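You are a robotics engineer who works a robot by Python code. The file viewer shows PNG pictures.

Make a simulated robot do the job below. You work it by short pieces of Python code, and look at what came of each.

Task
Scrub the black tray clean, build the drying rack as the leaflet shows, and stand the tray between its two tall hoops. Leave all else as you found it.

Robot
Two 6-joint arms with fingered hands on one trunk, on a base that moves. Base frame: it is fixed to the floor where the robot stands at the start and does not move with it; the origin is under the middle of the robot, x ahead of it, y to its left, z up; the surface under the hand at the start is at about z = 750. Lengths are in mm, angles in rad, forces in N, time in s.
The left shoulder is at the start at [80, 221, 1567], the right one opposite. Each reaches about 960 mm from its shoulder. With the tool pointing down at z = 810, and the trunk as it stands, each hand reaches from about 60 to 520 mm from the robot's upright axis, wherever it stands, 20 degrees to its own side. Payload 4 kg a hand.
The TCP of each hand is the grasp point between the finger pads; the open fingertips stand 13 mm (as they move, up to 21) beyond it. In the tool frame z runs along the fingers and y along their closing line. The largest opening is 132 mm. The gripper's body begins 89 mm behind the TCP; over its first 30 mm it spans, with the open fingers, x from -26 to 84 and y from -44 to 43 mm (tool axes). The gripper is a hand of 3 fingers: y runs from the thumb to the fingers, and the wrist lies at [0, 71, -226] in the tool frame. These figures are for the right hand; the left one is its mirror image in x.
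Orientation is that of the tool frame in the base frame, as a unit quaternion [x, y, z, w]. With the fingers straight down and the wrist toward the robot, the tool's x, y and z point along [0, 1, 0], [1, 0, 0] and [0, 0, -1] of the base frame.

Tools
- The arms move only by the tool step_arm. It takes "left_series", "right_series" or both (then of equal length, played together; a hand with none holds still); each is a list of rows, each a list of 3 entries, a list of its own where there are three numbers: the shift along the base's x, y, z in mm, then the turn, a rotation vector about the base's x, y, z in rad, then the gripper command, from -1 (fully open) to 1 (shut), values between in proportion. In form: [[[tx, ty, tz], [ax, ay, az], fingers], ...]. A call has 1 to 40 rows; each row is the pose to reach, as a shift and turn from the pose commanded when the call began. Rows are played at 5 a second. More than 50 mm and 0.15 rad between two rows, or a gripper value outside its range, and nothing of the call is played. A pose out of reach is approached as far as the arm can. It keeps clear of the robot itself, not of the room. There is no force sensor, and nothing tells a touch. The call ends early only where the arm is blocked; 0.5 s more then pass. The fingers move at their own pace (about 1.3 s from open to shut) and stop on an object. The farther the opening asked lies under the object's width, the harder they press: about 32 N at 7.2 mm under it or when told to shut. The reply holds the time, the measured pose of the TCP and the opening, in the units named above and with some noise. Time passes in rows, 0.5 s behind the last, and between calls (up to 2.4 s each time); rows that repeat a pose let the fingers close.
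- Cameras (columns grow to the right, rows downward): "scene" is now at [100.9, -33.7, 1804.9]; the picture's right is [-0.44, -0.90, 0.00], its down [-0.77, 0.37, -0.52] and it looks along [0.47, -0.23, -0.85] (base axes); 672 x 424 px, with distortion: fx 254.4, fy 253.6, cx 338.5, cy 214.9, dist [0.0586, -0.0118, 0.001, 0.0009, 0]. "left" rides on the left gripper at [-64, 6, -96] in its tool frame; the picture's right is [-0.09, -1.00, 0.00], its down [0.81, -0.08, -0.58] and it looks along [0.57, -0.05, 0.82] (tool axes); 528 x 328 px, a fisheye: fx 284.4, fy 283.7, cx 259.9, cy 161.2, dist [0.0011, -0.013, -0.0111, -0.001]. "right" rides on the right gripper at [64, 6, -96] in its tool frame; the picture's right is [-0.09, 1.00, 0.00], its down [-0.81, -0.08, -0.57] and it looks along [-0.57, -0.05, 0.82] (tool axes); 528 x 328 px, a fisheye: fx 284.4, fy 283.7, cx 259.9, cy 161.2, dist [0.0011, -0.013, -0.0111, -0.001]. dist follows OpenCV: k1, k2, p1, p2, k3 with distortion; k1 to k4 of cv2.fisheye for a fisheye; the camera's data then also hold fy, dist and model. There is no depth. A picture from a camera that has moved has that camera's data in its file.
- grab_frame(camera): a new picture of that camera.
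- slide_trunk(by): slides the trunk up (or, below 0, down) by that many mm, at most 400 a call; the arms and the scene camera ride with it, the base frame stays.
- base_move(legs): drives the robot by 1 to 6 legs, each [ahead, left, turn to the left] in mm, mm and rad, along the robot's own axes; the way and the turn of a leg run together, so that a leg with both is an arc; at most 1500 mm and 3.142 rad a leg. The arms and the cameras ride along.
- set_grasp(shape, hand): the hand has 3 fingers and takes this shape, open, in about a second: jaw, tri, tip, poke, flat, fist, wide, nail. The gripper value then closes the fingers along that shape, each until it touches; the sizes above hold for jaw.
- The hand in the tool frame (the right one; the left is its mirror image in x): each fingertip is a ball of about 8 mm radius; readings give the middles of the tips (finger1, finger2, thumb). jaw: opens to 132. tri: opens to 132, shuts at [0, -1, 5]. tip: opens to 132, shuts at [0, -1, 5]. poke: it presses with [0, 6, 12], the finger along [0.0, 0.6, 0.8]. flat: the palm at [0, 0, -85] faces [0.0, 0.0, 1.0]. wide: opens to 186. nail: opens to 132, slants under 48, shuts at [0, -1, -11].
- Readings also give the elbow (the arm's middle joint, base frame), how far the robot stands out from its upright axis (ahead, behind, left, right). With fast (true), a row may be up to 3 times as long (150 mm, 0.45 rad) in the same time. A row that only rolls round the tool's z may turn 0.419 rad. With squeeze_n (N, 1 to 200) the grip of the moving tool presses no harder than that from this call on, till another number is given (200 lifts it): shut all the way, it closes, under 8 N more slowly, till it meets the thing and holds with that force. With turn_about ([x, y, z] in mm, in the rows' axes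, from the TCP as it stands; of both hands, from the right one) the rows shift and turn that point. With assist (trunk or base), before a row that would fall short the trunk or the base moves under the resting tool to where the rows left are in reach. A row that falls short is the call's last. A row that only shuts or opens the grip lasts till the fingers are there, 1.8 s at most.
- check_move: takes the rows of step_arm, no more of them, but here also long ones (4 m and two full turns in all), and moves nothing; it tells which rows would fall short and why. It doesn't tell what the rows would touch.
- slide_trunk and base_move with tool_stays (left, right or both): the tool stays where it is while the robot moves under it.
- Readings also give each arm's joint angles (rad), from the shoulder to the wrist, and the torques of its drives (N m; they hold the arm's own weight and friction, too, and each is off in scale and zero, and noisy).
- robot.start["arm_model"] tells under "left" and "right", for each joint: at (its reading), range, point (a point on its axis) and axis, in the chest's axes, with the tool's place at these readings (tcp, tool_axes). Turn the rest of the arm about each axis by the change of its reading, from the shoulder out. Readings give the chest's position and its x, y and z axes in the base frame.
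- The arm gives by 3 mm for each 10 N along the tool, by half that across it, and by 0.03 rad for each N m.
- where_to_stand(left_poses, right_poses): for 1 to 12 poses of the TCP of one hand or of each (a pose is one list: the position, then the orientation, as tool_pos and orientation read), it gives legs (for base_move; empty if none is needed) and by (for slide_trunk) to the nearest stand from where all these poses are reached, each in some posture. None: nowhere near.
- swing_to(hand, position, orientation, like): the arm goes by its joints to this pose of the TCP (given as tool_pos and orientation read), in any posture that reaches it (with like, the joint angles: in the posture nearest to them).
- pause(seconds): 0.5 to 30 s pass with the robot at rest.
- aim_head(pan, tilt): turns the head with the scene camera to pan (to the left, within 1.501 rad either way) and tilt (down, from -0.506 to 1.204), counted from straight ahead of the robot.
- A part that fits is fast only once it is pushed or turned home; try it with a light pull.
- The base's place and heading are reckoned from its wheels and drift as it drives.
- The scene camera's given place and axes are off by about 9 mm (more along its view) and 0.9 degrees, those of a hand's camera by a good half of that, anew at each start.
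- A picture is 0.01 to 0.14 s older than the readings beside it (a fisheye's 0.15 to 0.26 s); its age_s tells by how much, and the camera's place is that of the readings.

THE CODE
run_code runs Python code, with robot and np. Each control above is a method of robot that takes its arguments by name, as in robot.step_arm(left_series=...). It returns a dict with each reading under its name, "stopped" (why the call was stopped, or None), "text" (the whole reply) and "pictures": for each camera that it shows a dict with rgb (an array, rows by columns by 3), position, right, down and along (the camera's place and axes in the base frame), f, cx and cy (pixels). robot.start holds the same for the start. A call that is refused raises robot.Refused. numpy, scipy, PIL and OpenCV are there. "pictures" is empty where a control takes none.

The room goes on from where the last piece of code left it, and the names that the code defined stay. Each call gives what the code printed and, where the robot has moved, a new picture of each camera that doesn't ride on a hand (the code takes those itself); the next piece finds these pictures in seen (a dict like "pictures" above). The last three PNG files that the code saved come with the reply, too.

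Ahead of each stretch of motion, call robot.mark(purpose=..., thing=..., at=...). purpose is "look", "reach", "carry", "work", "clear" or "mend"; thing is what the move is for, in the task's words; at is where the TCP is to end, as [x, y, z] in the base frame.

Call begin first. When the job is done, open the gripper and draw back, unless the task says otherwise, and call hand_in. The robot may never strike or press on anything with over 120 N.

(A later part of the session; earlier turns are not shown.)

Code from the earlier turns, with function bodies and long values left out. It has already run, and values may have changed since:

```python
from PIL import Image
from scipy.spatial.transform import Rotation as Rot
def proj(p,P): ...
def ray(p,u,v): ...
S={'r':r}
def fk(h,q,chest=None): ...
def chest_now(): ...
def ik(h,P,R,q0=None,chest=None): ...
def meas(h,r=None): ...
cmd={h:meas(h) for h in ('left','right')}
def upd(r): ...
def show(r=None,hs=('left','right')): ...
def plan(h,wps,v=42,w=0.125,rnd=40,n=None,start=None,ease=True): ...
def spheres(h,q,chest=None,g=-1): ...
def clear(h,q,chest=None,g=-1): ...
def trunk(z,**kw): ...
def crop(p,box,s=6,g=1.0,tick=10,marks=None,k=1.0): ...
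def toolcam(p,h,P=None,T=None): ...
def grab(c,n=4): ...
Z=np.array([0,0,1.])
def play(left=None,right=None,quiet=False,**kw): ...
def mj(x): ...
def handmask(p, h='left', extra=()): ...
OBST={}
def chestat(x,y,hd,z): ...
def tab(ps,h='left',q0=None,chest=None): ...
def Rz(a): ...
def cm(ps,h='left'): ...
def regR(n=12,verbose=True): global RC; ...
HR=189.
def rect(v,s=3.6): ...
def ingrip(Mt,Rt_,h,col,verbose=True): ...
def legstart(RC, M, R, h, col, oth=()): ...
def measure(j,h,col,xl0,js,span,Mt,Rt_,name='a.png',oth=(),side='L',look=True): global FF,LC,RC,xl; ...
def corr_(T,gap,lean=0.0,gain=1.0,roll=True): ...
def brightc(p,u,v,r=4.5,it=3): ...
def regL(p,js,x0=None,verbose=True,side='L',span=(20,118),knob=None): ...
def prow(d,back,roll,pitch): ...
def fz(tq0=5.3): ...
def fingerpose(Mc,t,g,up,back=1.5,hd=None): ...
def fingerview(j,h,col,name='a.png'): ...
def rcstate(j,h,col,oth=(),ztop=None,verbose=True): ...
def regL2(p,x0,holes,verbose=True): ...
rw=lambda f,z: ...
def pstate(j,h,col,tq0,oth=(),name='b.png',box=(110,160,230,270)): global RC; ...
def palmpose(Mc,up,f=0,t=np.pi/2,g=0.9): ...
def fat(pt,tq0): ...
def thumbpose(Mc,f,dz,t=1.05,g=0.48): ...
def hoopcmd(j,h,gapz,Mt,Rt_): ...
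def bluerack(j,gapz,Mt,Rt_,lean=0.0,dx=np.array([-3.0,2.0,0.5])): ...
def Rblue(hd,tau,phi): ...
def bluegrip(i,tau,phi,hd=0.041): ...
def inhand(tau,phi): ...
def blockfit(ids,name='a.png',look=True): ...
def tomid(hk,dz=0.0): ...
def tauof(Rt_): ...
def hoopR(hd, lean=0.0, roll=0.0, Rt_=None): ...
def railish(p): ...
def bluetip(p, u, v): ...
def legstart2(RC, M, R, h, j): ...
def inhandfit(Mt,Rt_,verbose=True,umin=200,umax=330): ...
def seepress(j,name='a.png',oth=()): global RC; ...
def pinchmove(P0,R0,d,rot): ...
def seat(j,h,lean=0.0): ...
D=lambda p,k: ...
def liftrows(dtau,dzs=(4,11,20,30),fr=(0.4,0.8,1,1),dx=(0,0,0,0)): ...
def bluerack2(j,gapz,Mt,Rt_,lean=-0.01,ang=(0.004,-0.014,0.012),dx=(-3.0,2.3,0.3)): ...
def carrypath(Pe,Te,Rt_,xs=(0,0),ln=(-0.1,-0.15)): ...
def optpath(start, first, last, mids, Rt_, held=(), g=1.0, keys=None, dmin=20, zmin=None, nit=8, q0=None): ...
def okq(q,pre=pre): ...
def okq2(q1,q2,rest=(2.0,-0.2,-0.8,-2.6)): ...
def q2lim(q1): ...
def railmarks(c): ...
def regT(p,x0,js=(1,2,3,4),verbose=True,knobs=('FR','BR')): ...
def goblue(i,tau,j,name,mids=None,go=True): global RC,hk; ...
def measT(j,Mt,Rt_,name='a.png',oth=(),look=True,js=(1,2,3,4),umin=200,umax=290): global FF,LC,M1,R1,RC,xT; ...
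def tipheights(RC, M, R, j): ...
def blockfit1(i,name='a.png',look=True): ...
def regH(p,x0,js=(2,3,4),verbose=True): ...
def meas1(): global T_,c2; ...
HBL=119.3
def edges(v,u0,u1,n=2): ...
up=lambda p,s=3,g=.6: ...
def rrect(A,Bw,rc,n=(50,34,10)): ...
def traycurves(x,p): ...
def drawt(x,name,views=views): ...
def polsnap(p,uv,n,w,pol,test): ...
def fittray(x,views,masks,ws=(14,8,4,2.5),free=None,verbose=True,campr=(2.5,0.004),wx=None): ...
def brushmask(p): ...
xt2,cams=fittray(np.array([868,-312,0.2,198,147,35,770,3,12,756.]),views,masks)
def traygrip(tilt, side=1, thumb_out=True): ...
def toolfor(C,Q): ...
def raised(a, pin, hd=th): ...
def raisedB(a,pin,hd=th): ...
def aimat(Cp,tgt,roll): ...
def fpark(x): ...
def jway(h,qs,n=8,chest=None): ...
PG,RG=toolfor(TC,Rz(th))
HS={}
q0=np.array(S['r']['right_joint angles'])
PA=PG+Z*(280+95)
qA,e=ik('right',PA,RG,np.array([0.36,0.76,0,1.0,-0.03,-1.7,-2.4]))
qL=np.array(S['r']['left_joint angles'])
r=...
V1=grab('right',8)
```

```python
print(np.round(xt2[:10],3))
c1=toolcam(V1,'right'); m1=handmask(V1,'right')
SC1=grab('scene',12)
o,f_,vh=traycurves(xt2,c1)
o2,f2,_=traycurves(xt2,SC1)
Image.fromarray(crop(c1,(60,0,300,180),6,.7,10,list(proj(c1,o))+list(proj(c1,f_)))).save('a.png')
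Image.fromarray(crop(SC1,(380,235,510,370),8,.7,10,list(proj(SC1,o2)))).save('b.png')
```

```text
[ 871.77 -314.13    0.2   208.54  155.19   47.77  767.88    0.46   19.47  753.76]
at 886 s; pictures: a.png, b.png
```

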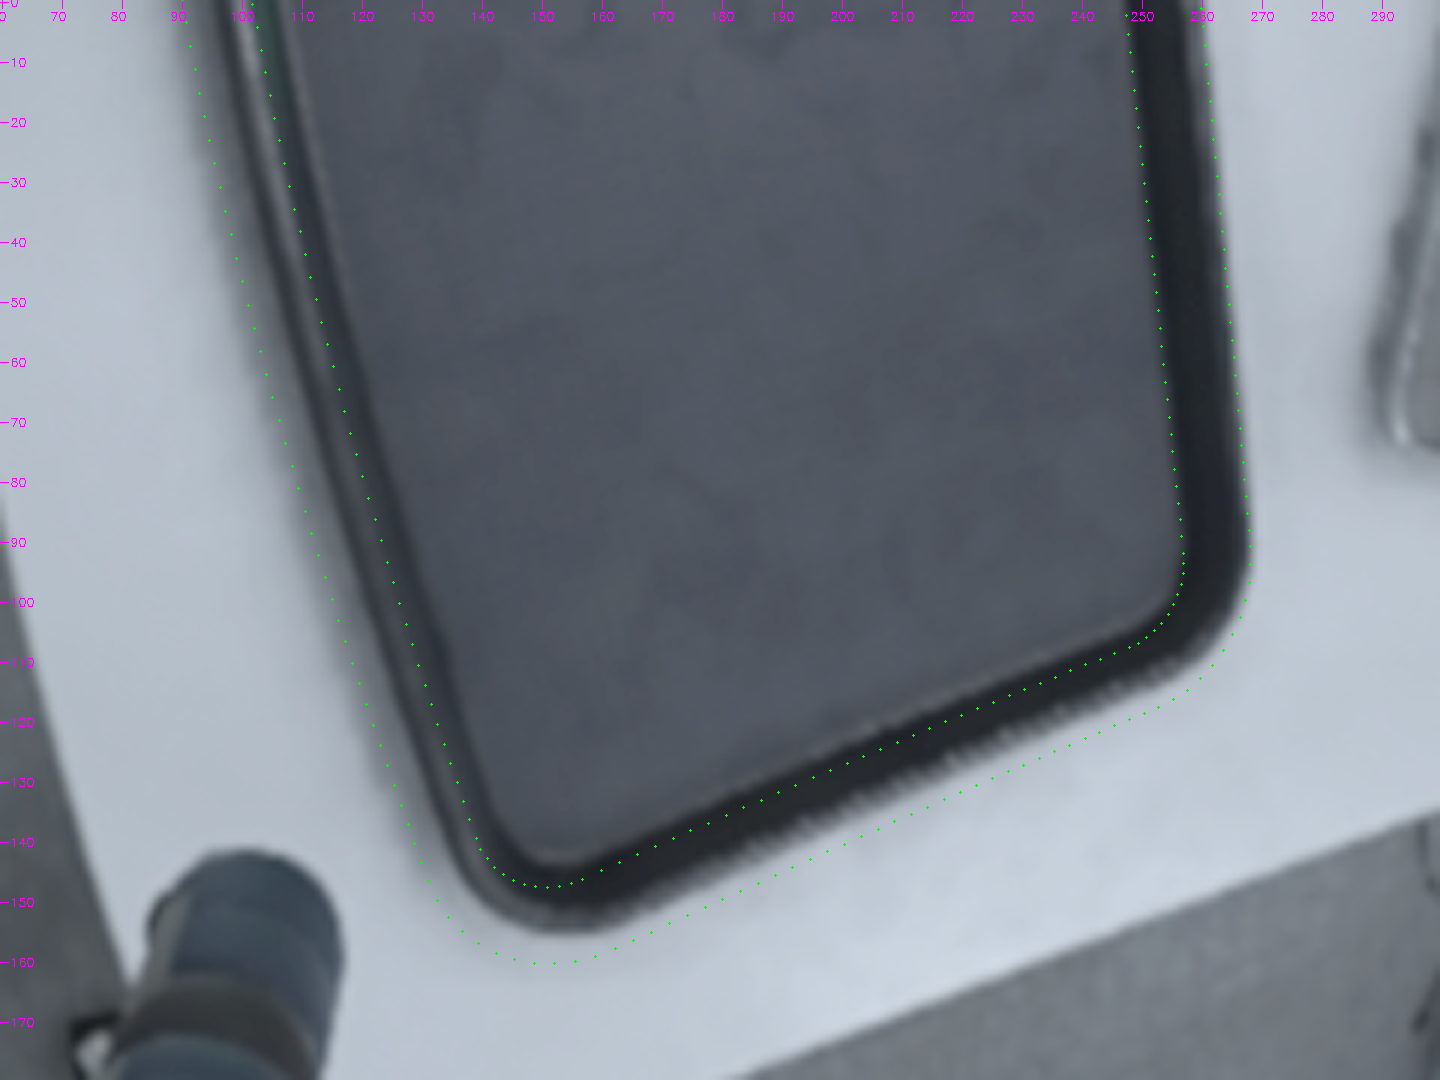

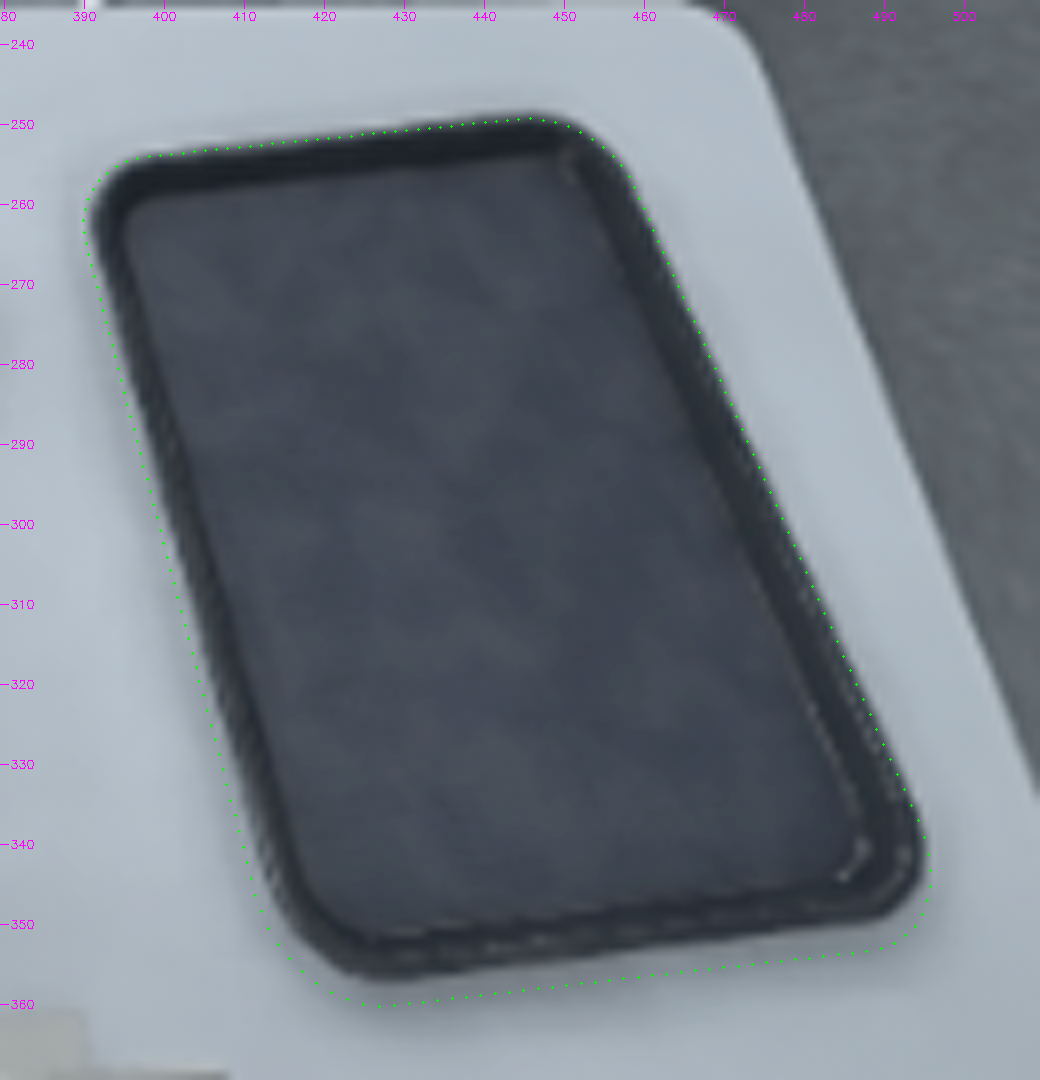

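```python
r=trunk(1300); show()
V2=grab('right',10); SC2=grab('scene',12); L2=grab('left',8)
c2=toolcam(V2,'right'); m2=handmask(V2,'right')
o,f_,vh=traycurves(xt2,c2)
Image.fromarray(crop(c2,(0,0,528,328),3.5,.7,20,list(proj(c2,o))+list(proj(c2,f_)))).save('a.png')
```

```text
chest [392.2, 58.8, 1300.6] None
left t 890.0 pos [1033.1  469.   899.1] err [0. 0. 0.] rot [0.0, 0.0, 0.0] gap 106.1 q [ 0.82  0.65  0.    1.3   0.21 -1.76 -2.67] tq [-0.15 15.47  0.58  5.25  0.23  0.04  0.  ]
right t 890.0 pos [ 901.2 -459.1  863.1] err [0. 0. 0.] rot [0.0, 0.0, 0.0] gap 131.3 q [ 0.36  0.75  0.    1.04 -0.02 -1.75 -2.4 ] tq [-1.33 22.68  0.33  7.81  0.   -0.08  0.  ]
at 890 s; pictures: scene, a.png
```

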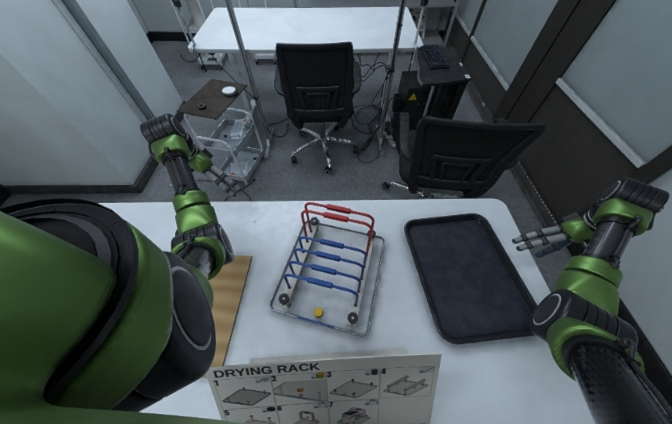

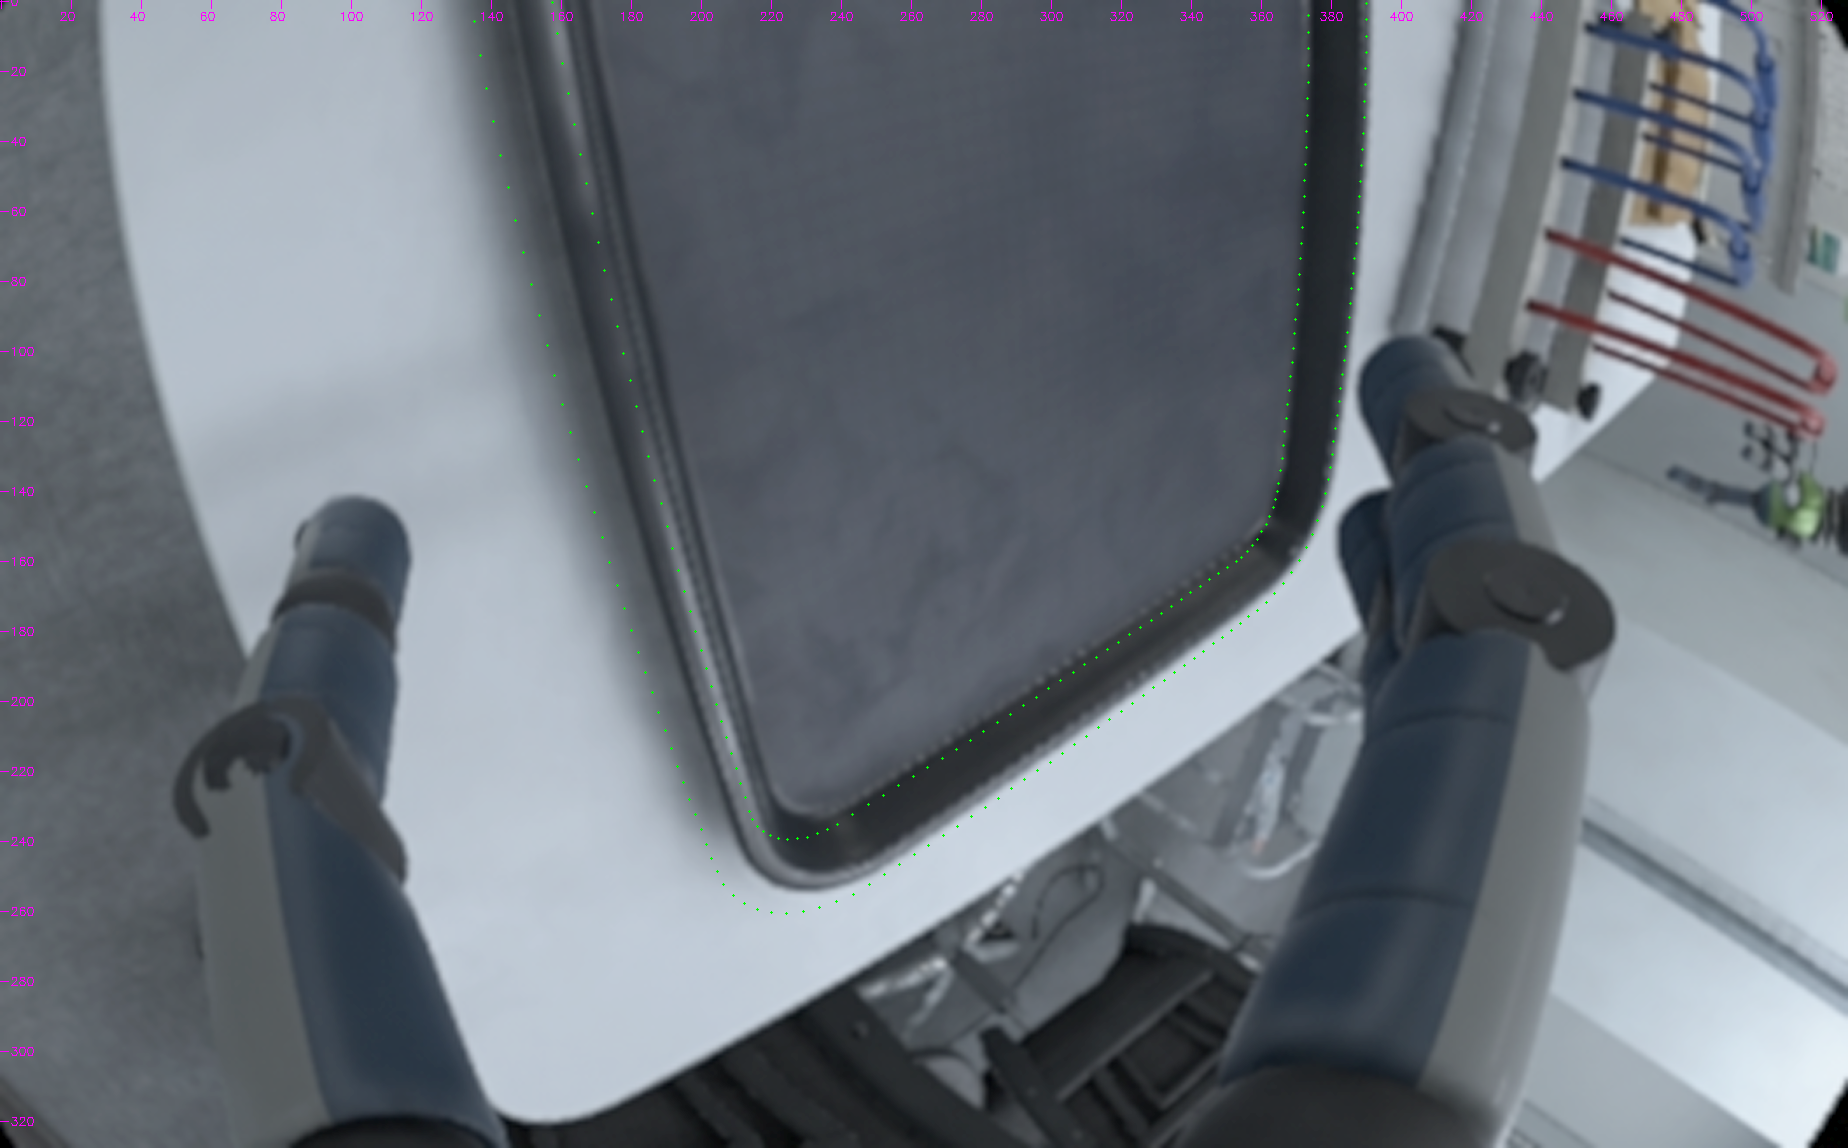

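```python
x0=np.array(xt2[:10]); x0[3]-=6; x0[4]-=4; x0[:2]+=np.array([-4,4.])
xa,ca=fittray(x0,[c1,c2],[m1,m2],wx=[.01,.01,1,.3,.01,.05,.05,1.0,.05,.5])
ims=[]
for c in ca:
    o,f_,vh=traycurves(xa,c); ims.append(crop(c,(60,0,420,280),3.5,.7,20,list(proj(c,o))+list(proj(c,f_))))
Image.fromarray(np.vstack(ims)).save('a.png')
Image.fromarray(crop(SC2,(390,200,560,360),8,.7,10,list(proj(SC2,traycurves(xa,SC2)[0])))).save('b.png')
```

```text
[869.521, -311.423, 0.212, 202.529, 150.378, 46.64, 769.369, 0.799, 18.086, 753.959] rms 0.25 [83, 79, 79, 84]
[[ 0.06  0.14  0.06  0.   -0.    0.  ]
 [-0.06 -0.14 -0.15  0.   -0.   -0.  ]]
at 890 s; pictures: a.png, b.png
```

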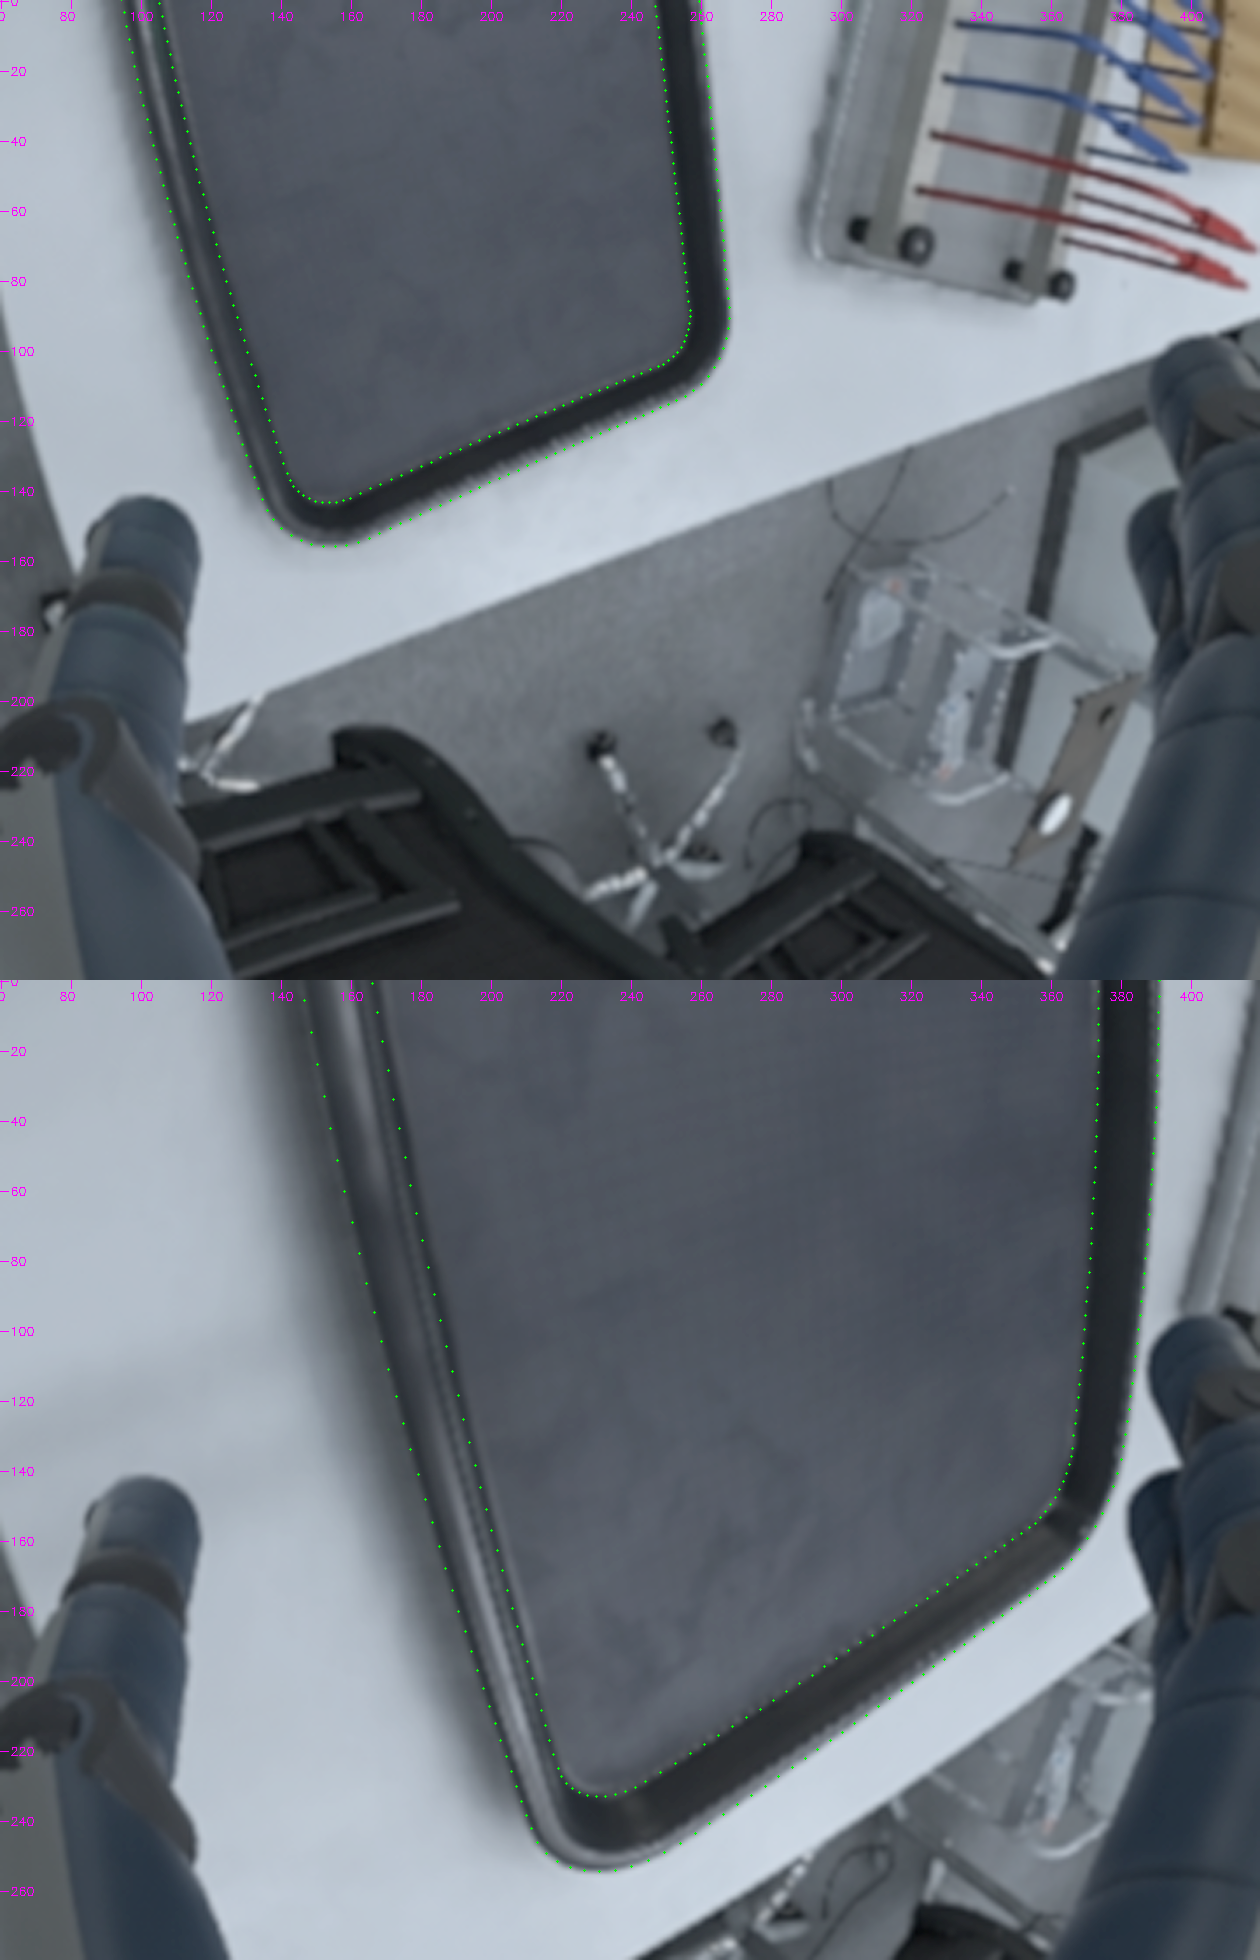

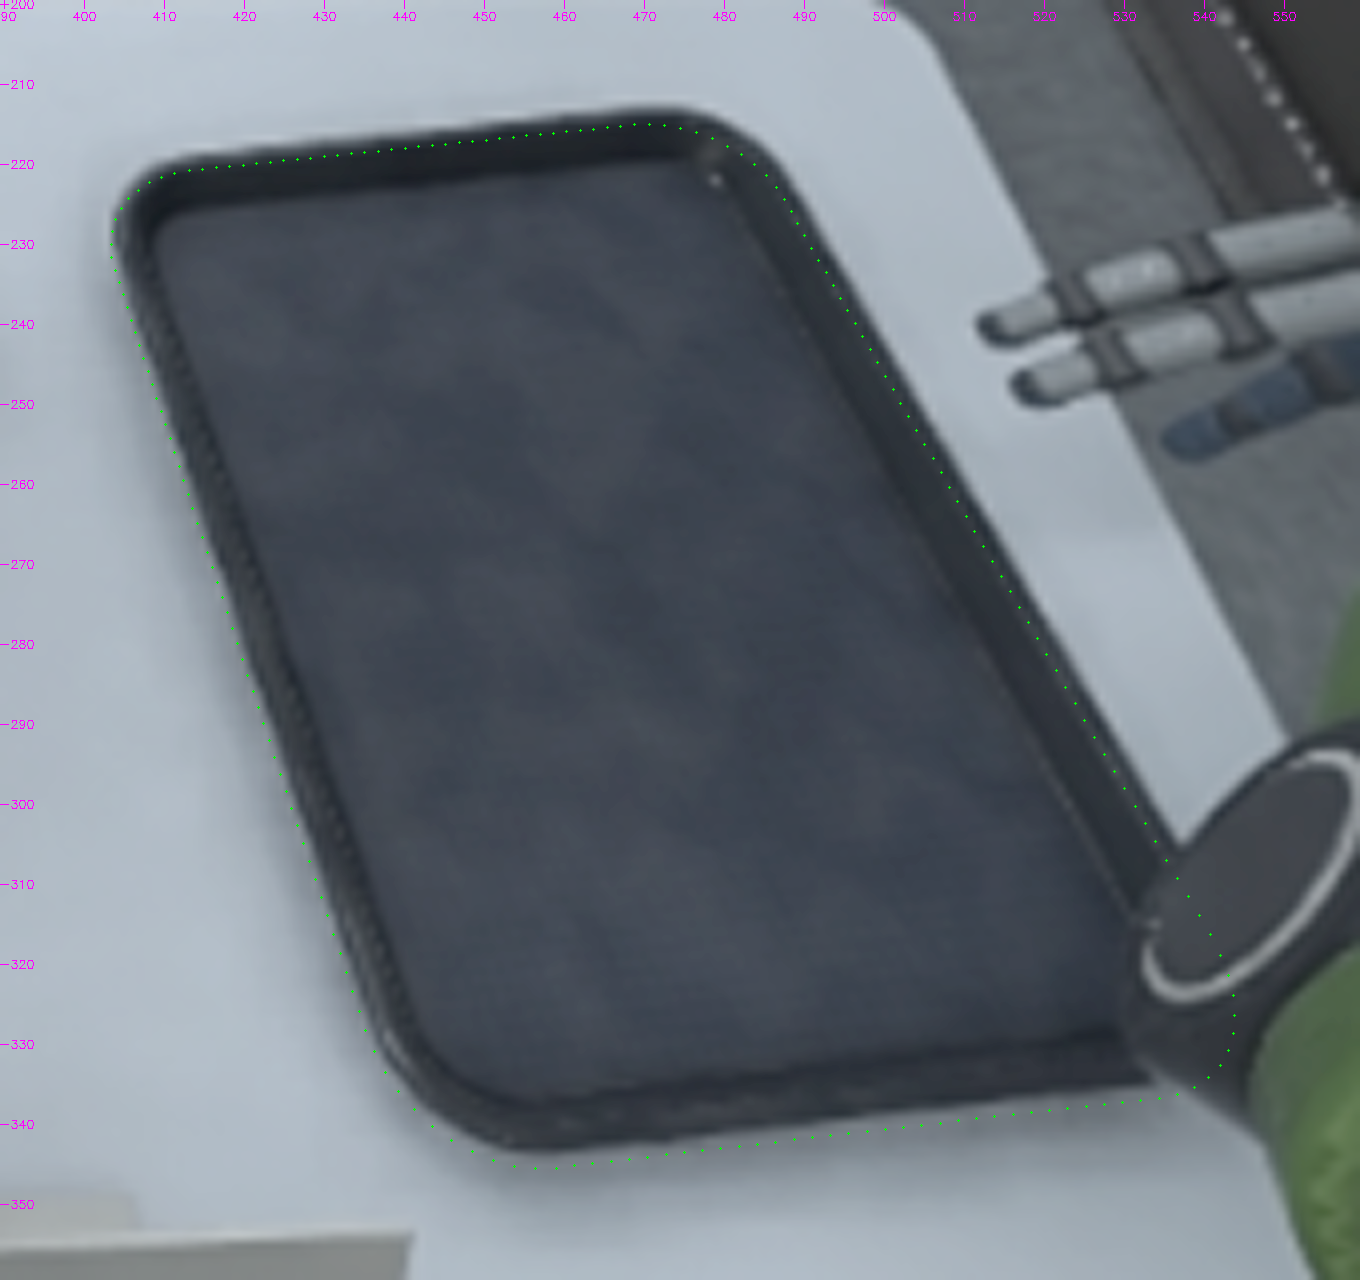

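```python
def edgepts(p,a,b,n=40,w=4,pol=-1):
    a=np.array(a,float); b=np.array(b,float); uv=a+(b-a)*np.linspace(0,1,n)[:,None]; t=(b-a)/np.linalg.norm(b-a); nn=np.tile([-t[1],t[0]],(n,1))
    e,ok=polsnap(p,uv,nn,w,pol,lambda a,b,g:g>6); return e[ok]
e1=edgepts(ca[0],(140,196),(380,105),w=5); e2=edgepts(ca[1],(185,309),(380,187),w=7)
print(len(e1),len(e2))
def onzs(p,e,z): 
    d=np.array([ray(p,*u) for u in e]); return p['position']+d*((z-p['position'][2])/d[:,2])[:,None]
for z in (746,748,750,752,754):
    A=onzs(ca[0],e1,z); Bq=onzs(ca[1],e2,z); 
    ka=np.polyfit(A[:,1]+300,A[:,0],1); kb=np.polyfit(Bq[:,1]+300,Bq[:,0],1); print(z,np.round(ka,3),np.round(kb,3),round(float(np.std(np.polyval(ka,A[:,1]+300)-A[:,0])),2),round(float(np.std(np.polyval(kb,Bq[:,1]+300)-Bq[:,0])),2))
Image.fromarray(np.hstack([crop(ca[1],(125,0,205,110),11,.55,10),crop(ca[1],(185,160,275,270),11,.55,10)])).save('a.png')
Image.fromarray(crop(L2,(0,0,528,328),3.5,.7,20)).save('b.png')
```

```text
40 40
746 [  -0.1  1170.57] [  -0.1  1174.04] 0.66 0.8
748 [  -0.1  1169.15] [  -0.1  1170.67] 0.66 0.79
750 [  -0.1  1167.74] [  -0.1  1167.29] 0.66 0.78
752 [  -0.1  1166.33] [  -0.1  1163.91] 0.65 0.78
754 [  -0.1  1164.91] [  -0.1  1160.53] 0.65 0.77
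at 890 s; pictures: a.png, b.png
```

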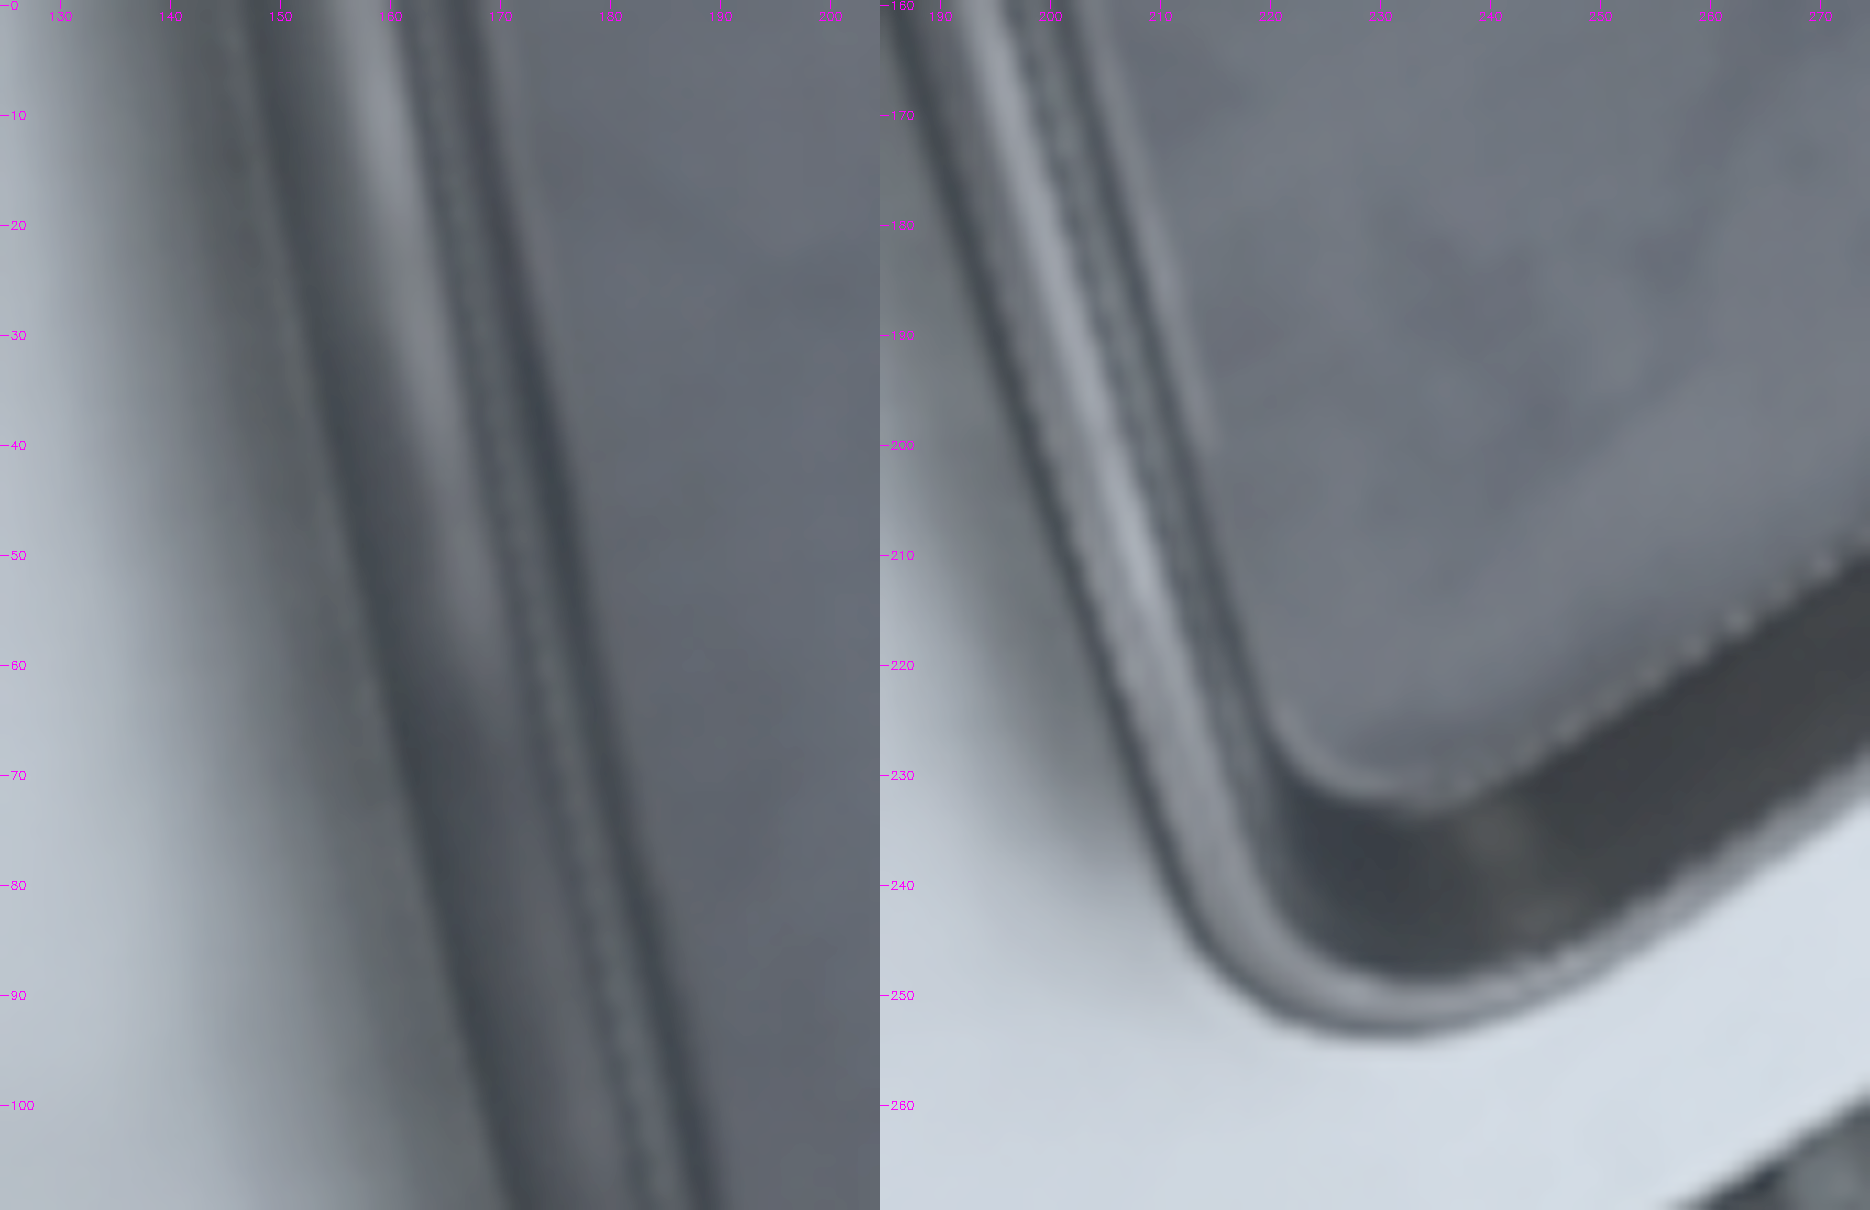

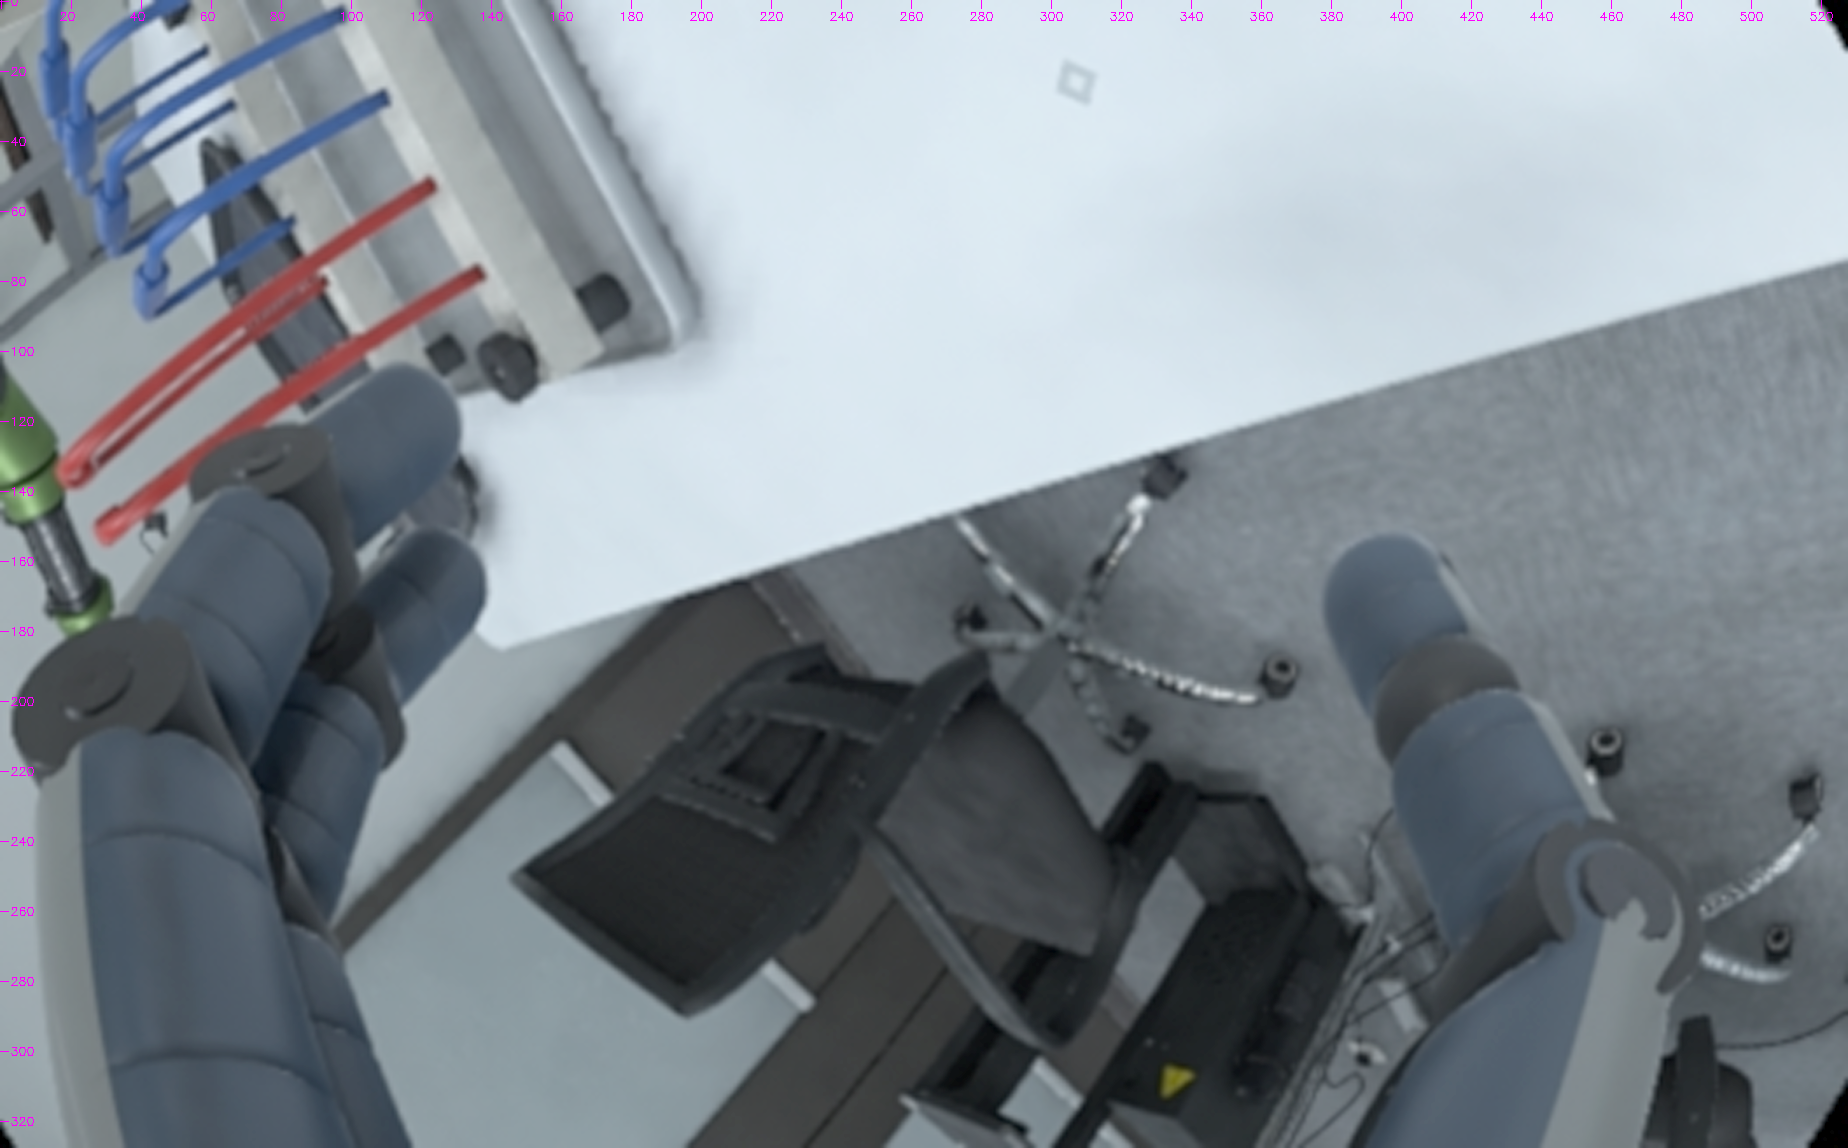

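```python
TC=np.array([xa[0],xa[1],750.0]); th=float(xa[2]); TA=202.2; TB=float(xa[4])
Gp,GR=traygrip(0.66,-1); PG,RG=toolfor(TC,Rz(th))
def thumbat(inset,z,g,along=0.0):
    Q=Rz(th); R=Q@GR; c=TC+Q@np.array([along,-(TB-inset),z]); t=np.array([0,-(33*(1-g)+8.0),4.2]); return (c-R@t,R,g)
w1=thumbat(-11,32,0.72)
ps=plan('right',[w1],v=26); tab(ps,'right'); print(cm(ps,'right'))
if cm(ps,'right').startswith('every'):
    robot.mark(purpose='reach',thing='black tray',at=[float(v) for v in PG])
    play(right=ps)
    V3=grab('right',10); c3=toolcam(V3,'right'); m3=handmask(V3,'right'); print(S['r']['right_fingertips'])
    o,f_,vh=traycurves(xa,c3)
    Image.fromarray(crop(c3,(0,0,528,328),3.5,.7,20,list(proj(c3,o))+list(proj(c3,f_)))).save('a.png')
```

```text
1 [ 901 -459  855] 3.34 [ 0.36  0.75  1.   -0.02 -1.72 -2.4 ] 139
2 [ 901 -459  841] 3.35 [ 0.36  0.75  0.97 -0.02 -1.69 -2.4 ] 138
3 [ 901 -459  827] 3.35 [ 0.36  0.75  0.93 -0.02 -1.64 -2.4 ] 138
4 [ 901 -459  812] 3.35 [ 0.36  0.75  0.88 -0.02 -1.6  -2.4 ] 138
5 [ 901 -458  801] 3.35 [ 0.36  0.75  0.84 -0.02 -1.56 -2.4 ] 139
6 [ 901 -458  796] 3.35 [ 0.36  0.76  0.82 -0.02 -1.55 -2.4 ] 139
every row is in reach
right t 891.8 pos [ 901.8 -458.5  794.5] err [ 0.58 -0.12 -1.39] rot [0.001, 0.002, -0.002] gap 24.7 q [ 0.36  0.75  0.    0.84 -0.02 -1.56 -2.4 ] tq [-1.34 21.5   0.51  8.05 -0.07 -0.01  0.02]
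[[12.4, 21.9, 5.9], [-13.0, 21.1, 4.2], [-1.0, -20.2, 3.3]]
at 892 s; pictures: scene, a.png
```

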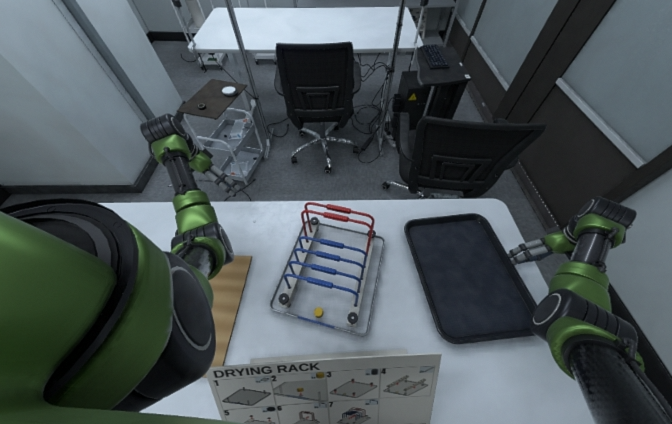

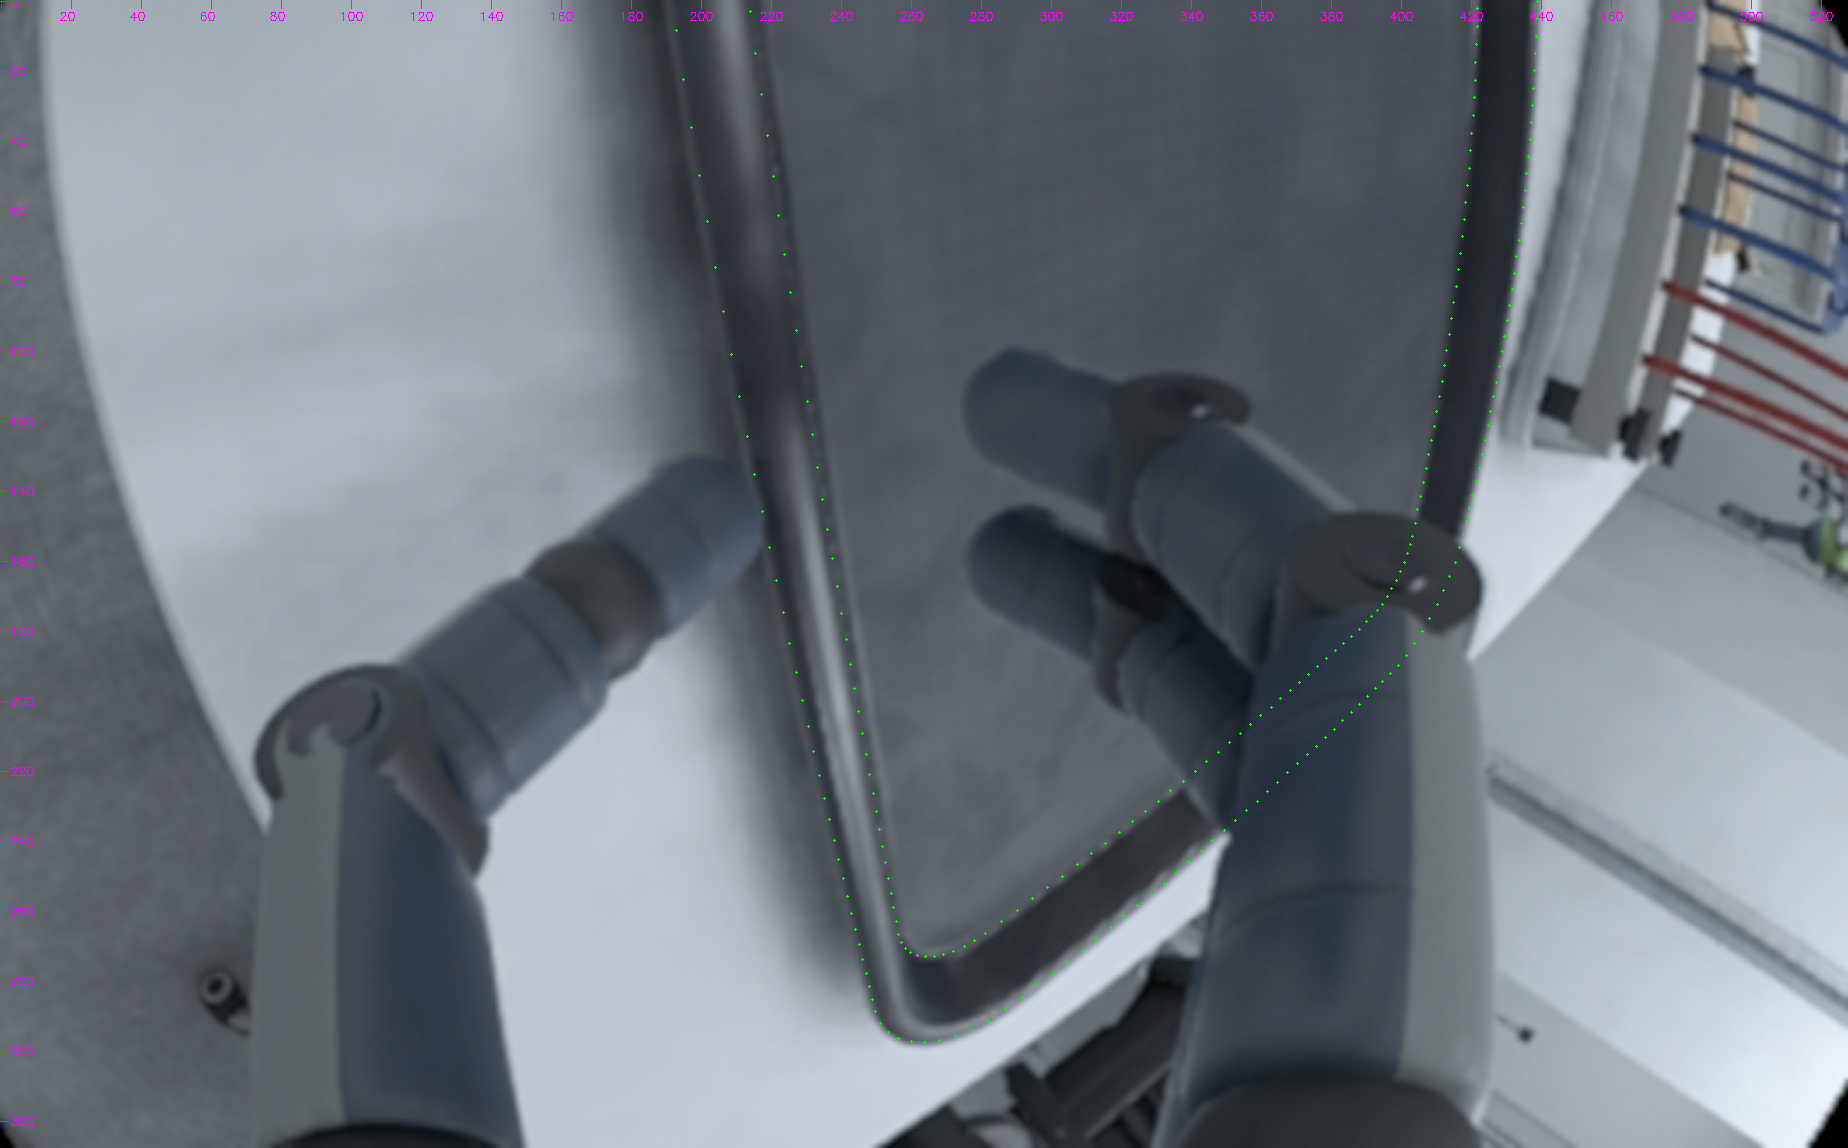

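```python
r=upd(robot.grab_frame(camera='right')) if False else None
V3=grab('right',10); 
g_=robot.grab_frame(camera='right'); print(g_['text'][:900])
xb,cb=fittray(xa[:10],[c1,c2,c3],[m1,m2,m3],ws=(4,2.5,2.0),wx=[.01,.01,1,.5,.01,.05,.05,1.0,.05,.5])
Q=Rz(xb[2]); P,R=meas('right')
for t in S['r']['right_fingertips']:
    w=Q.T@(P+R@np.array(t)+xb[22:25]-np.r_[xb[:2],750]); print('along',round(w[0],1),'inset',round(w[1]+xb[4],1),'z',round(w[2],1))
c=toolcam(V3,'right',np.zeros(3),np.eye(3))
Image.fromarray(crop(V3,(60,80,380,260),6,.7,10,[proj(c,np.array(t))[0] for t in S['r']['right_fingertips']])).save('a.png')
```

```text
taken
[868.774, -311.441, 0.213, 202.528, 148.767, 44.91, 768.334, 2.505, 16.833, 754.277] rms 0.28 [82, 79, 78, 81, 41, 43]
[[ 0.3   0.15  0.04  0.   -0.    0.  ]
 [ 0.22  0.02 -0.02  0.   -0.   -0.  ]
 [-1.19 -0.18 -0.14  0.    0.    0.  ]]
along -12.4 inset 19.1 z 53.2
along 13.0 inset 17.3 z 54.0
along 0.9 inset -15.8 z 29.3
at 892 s; pictures: a.png
```

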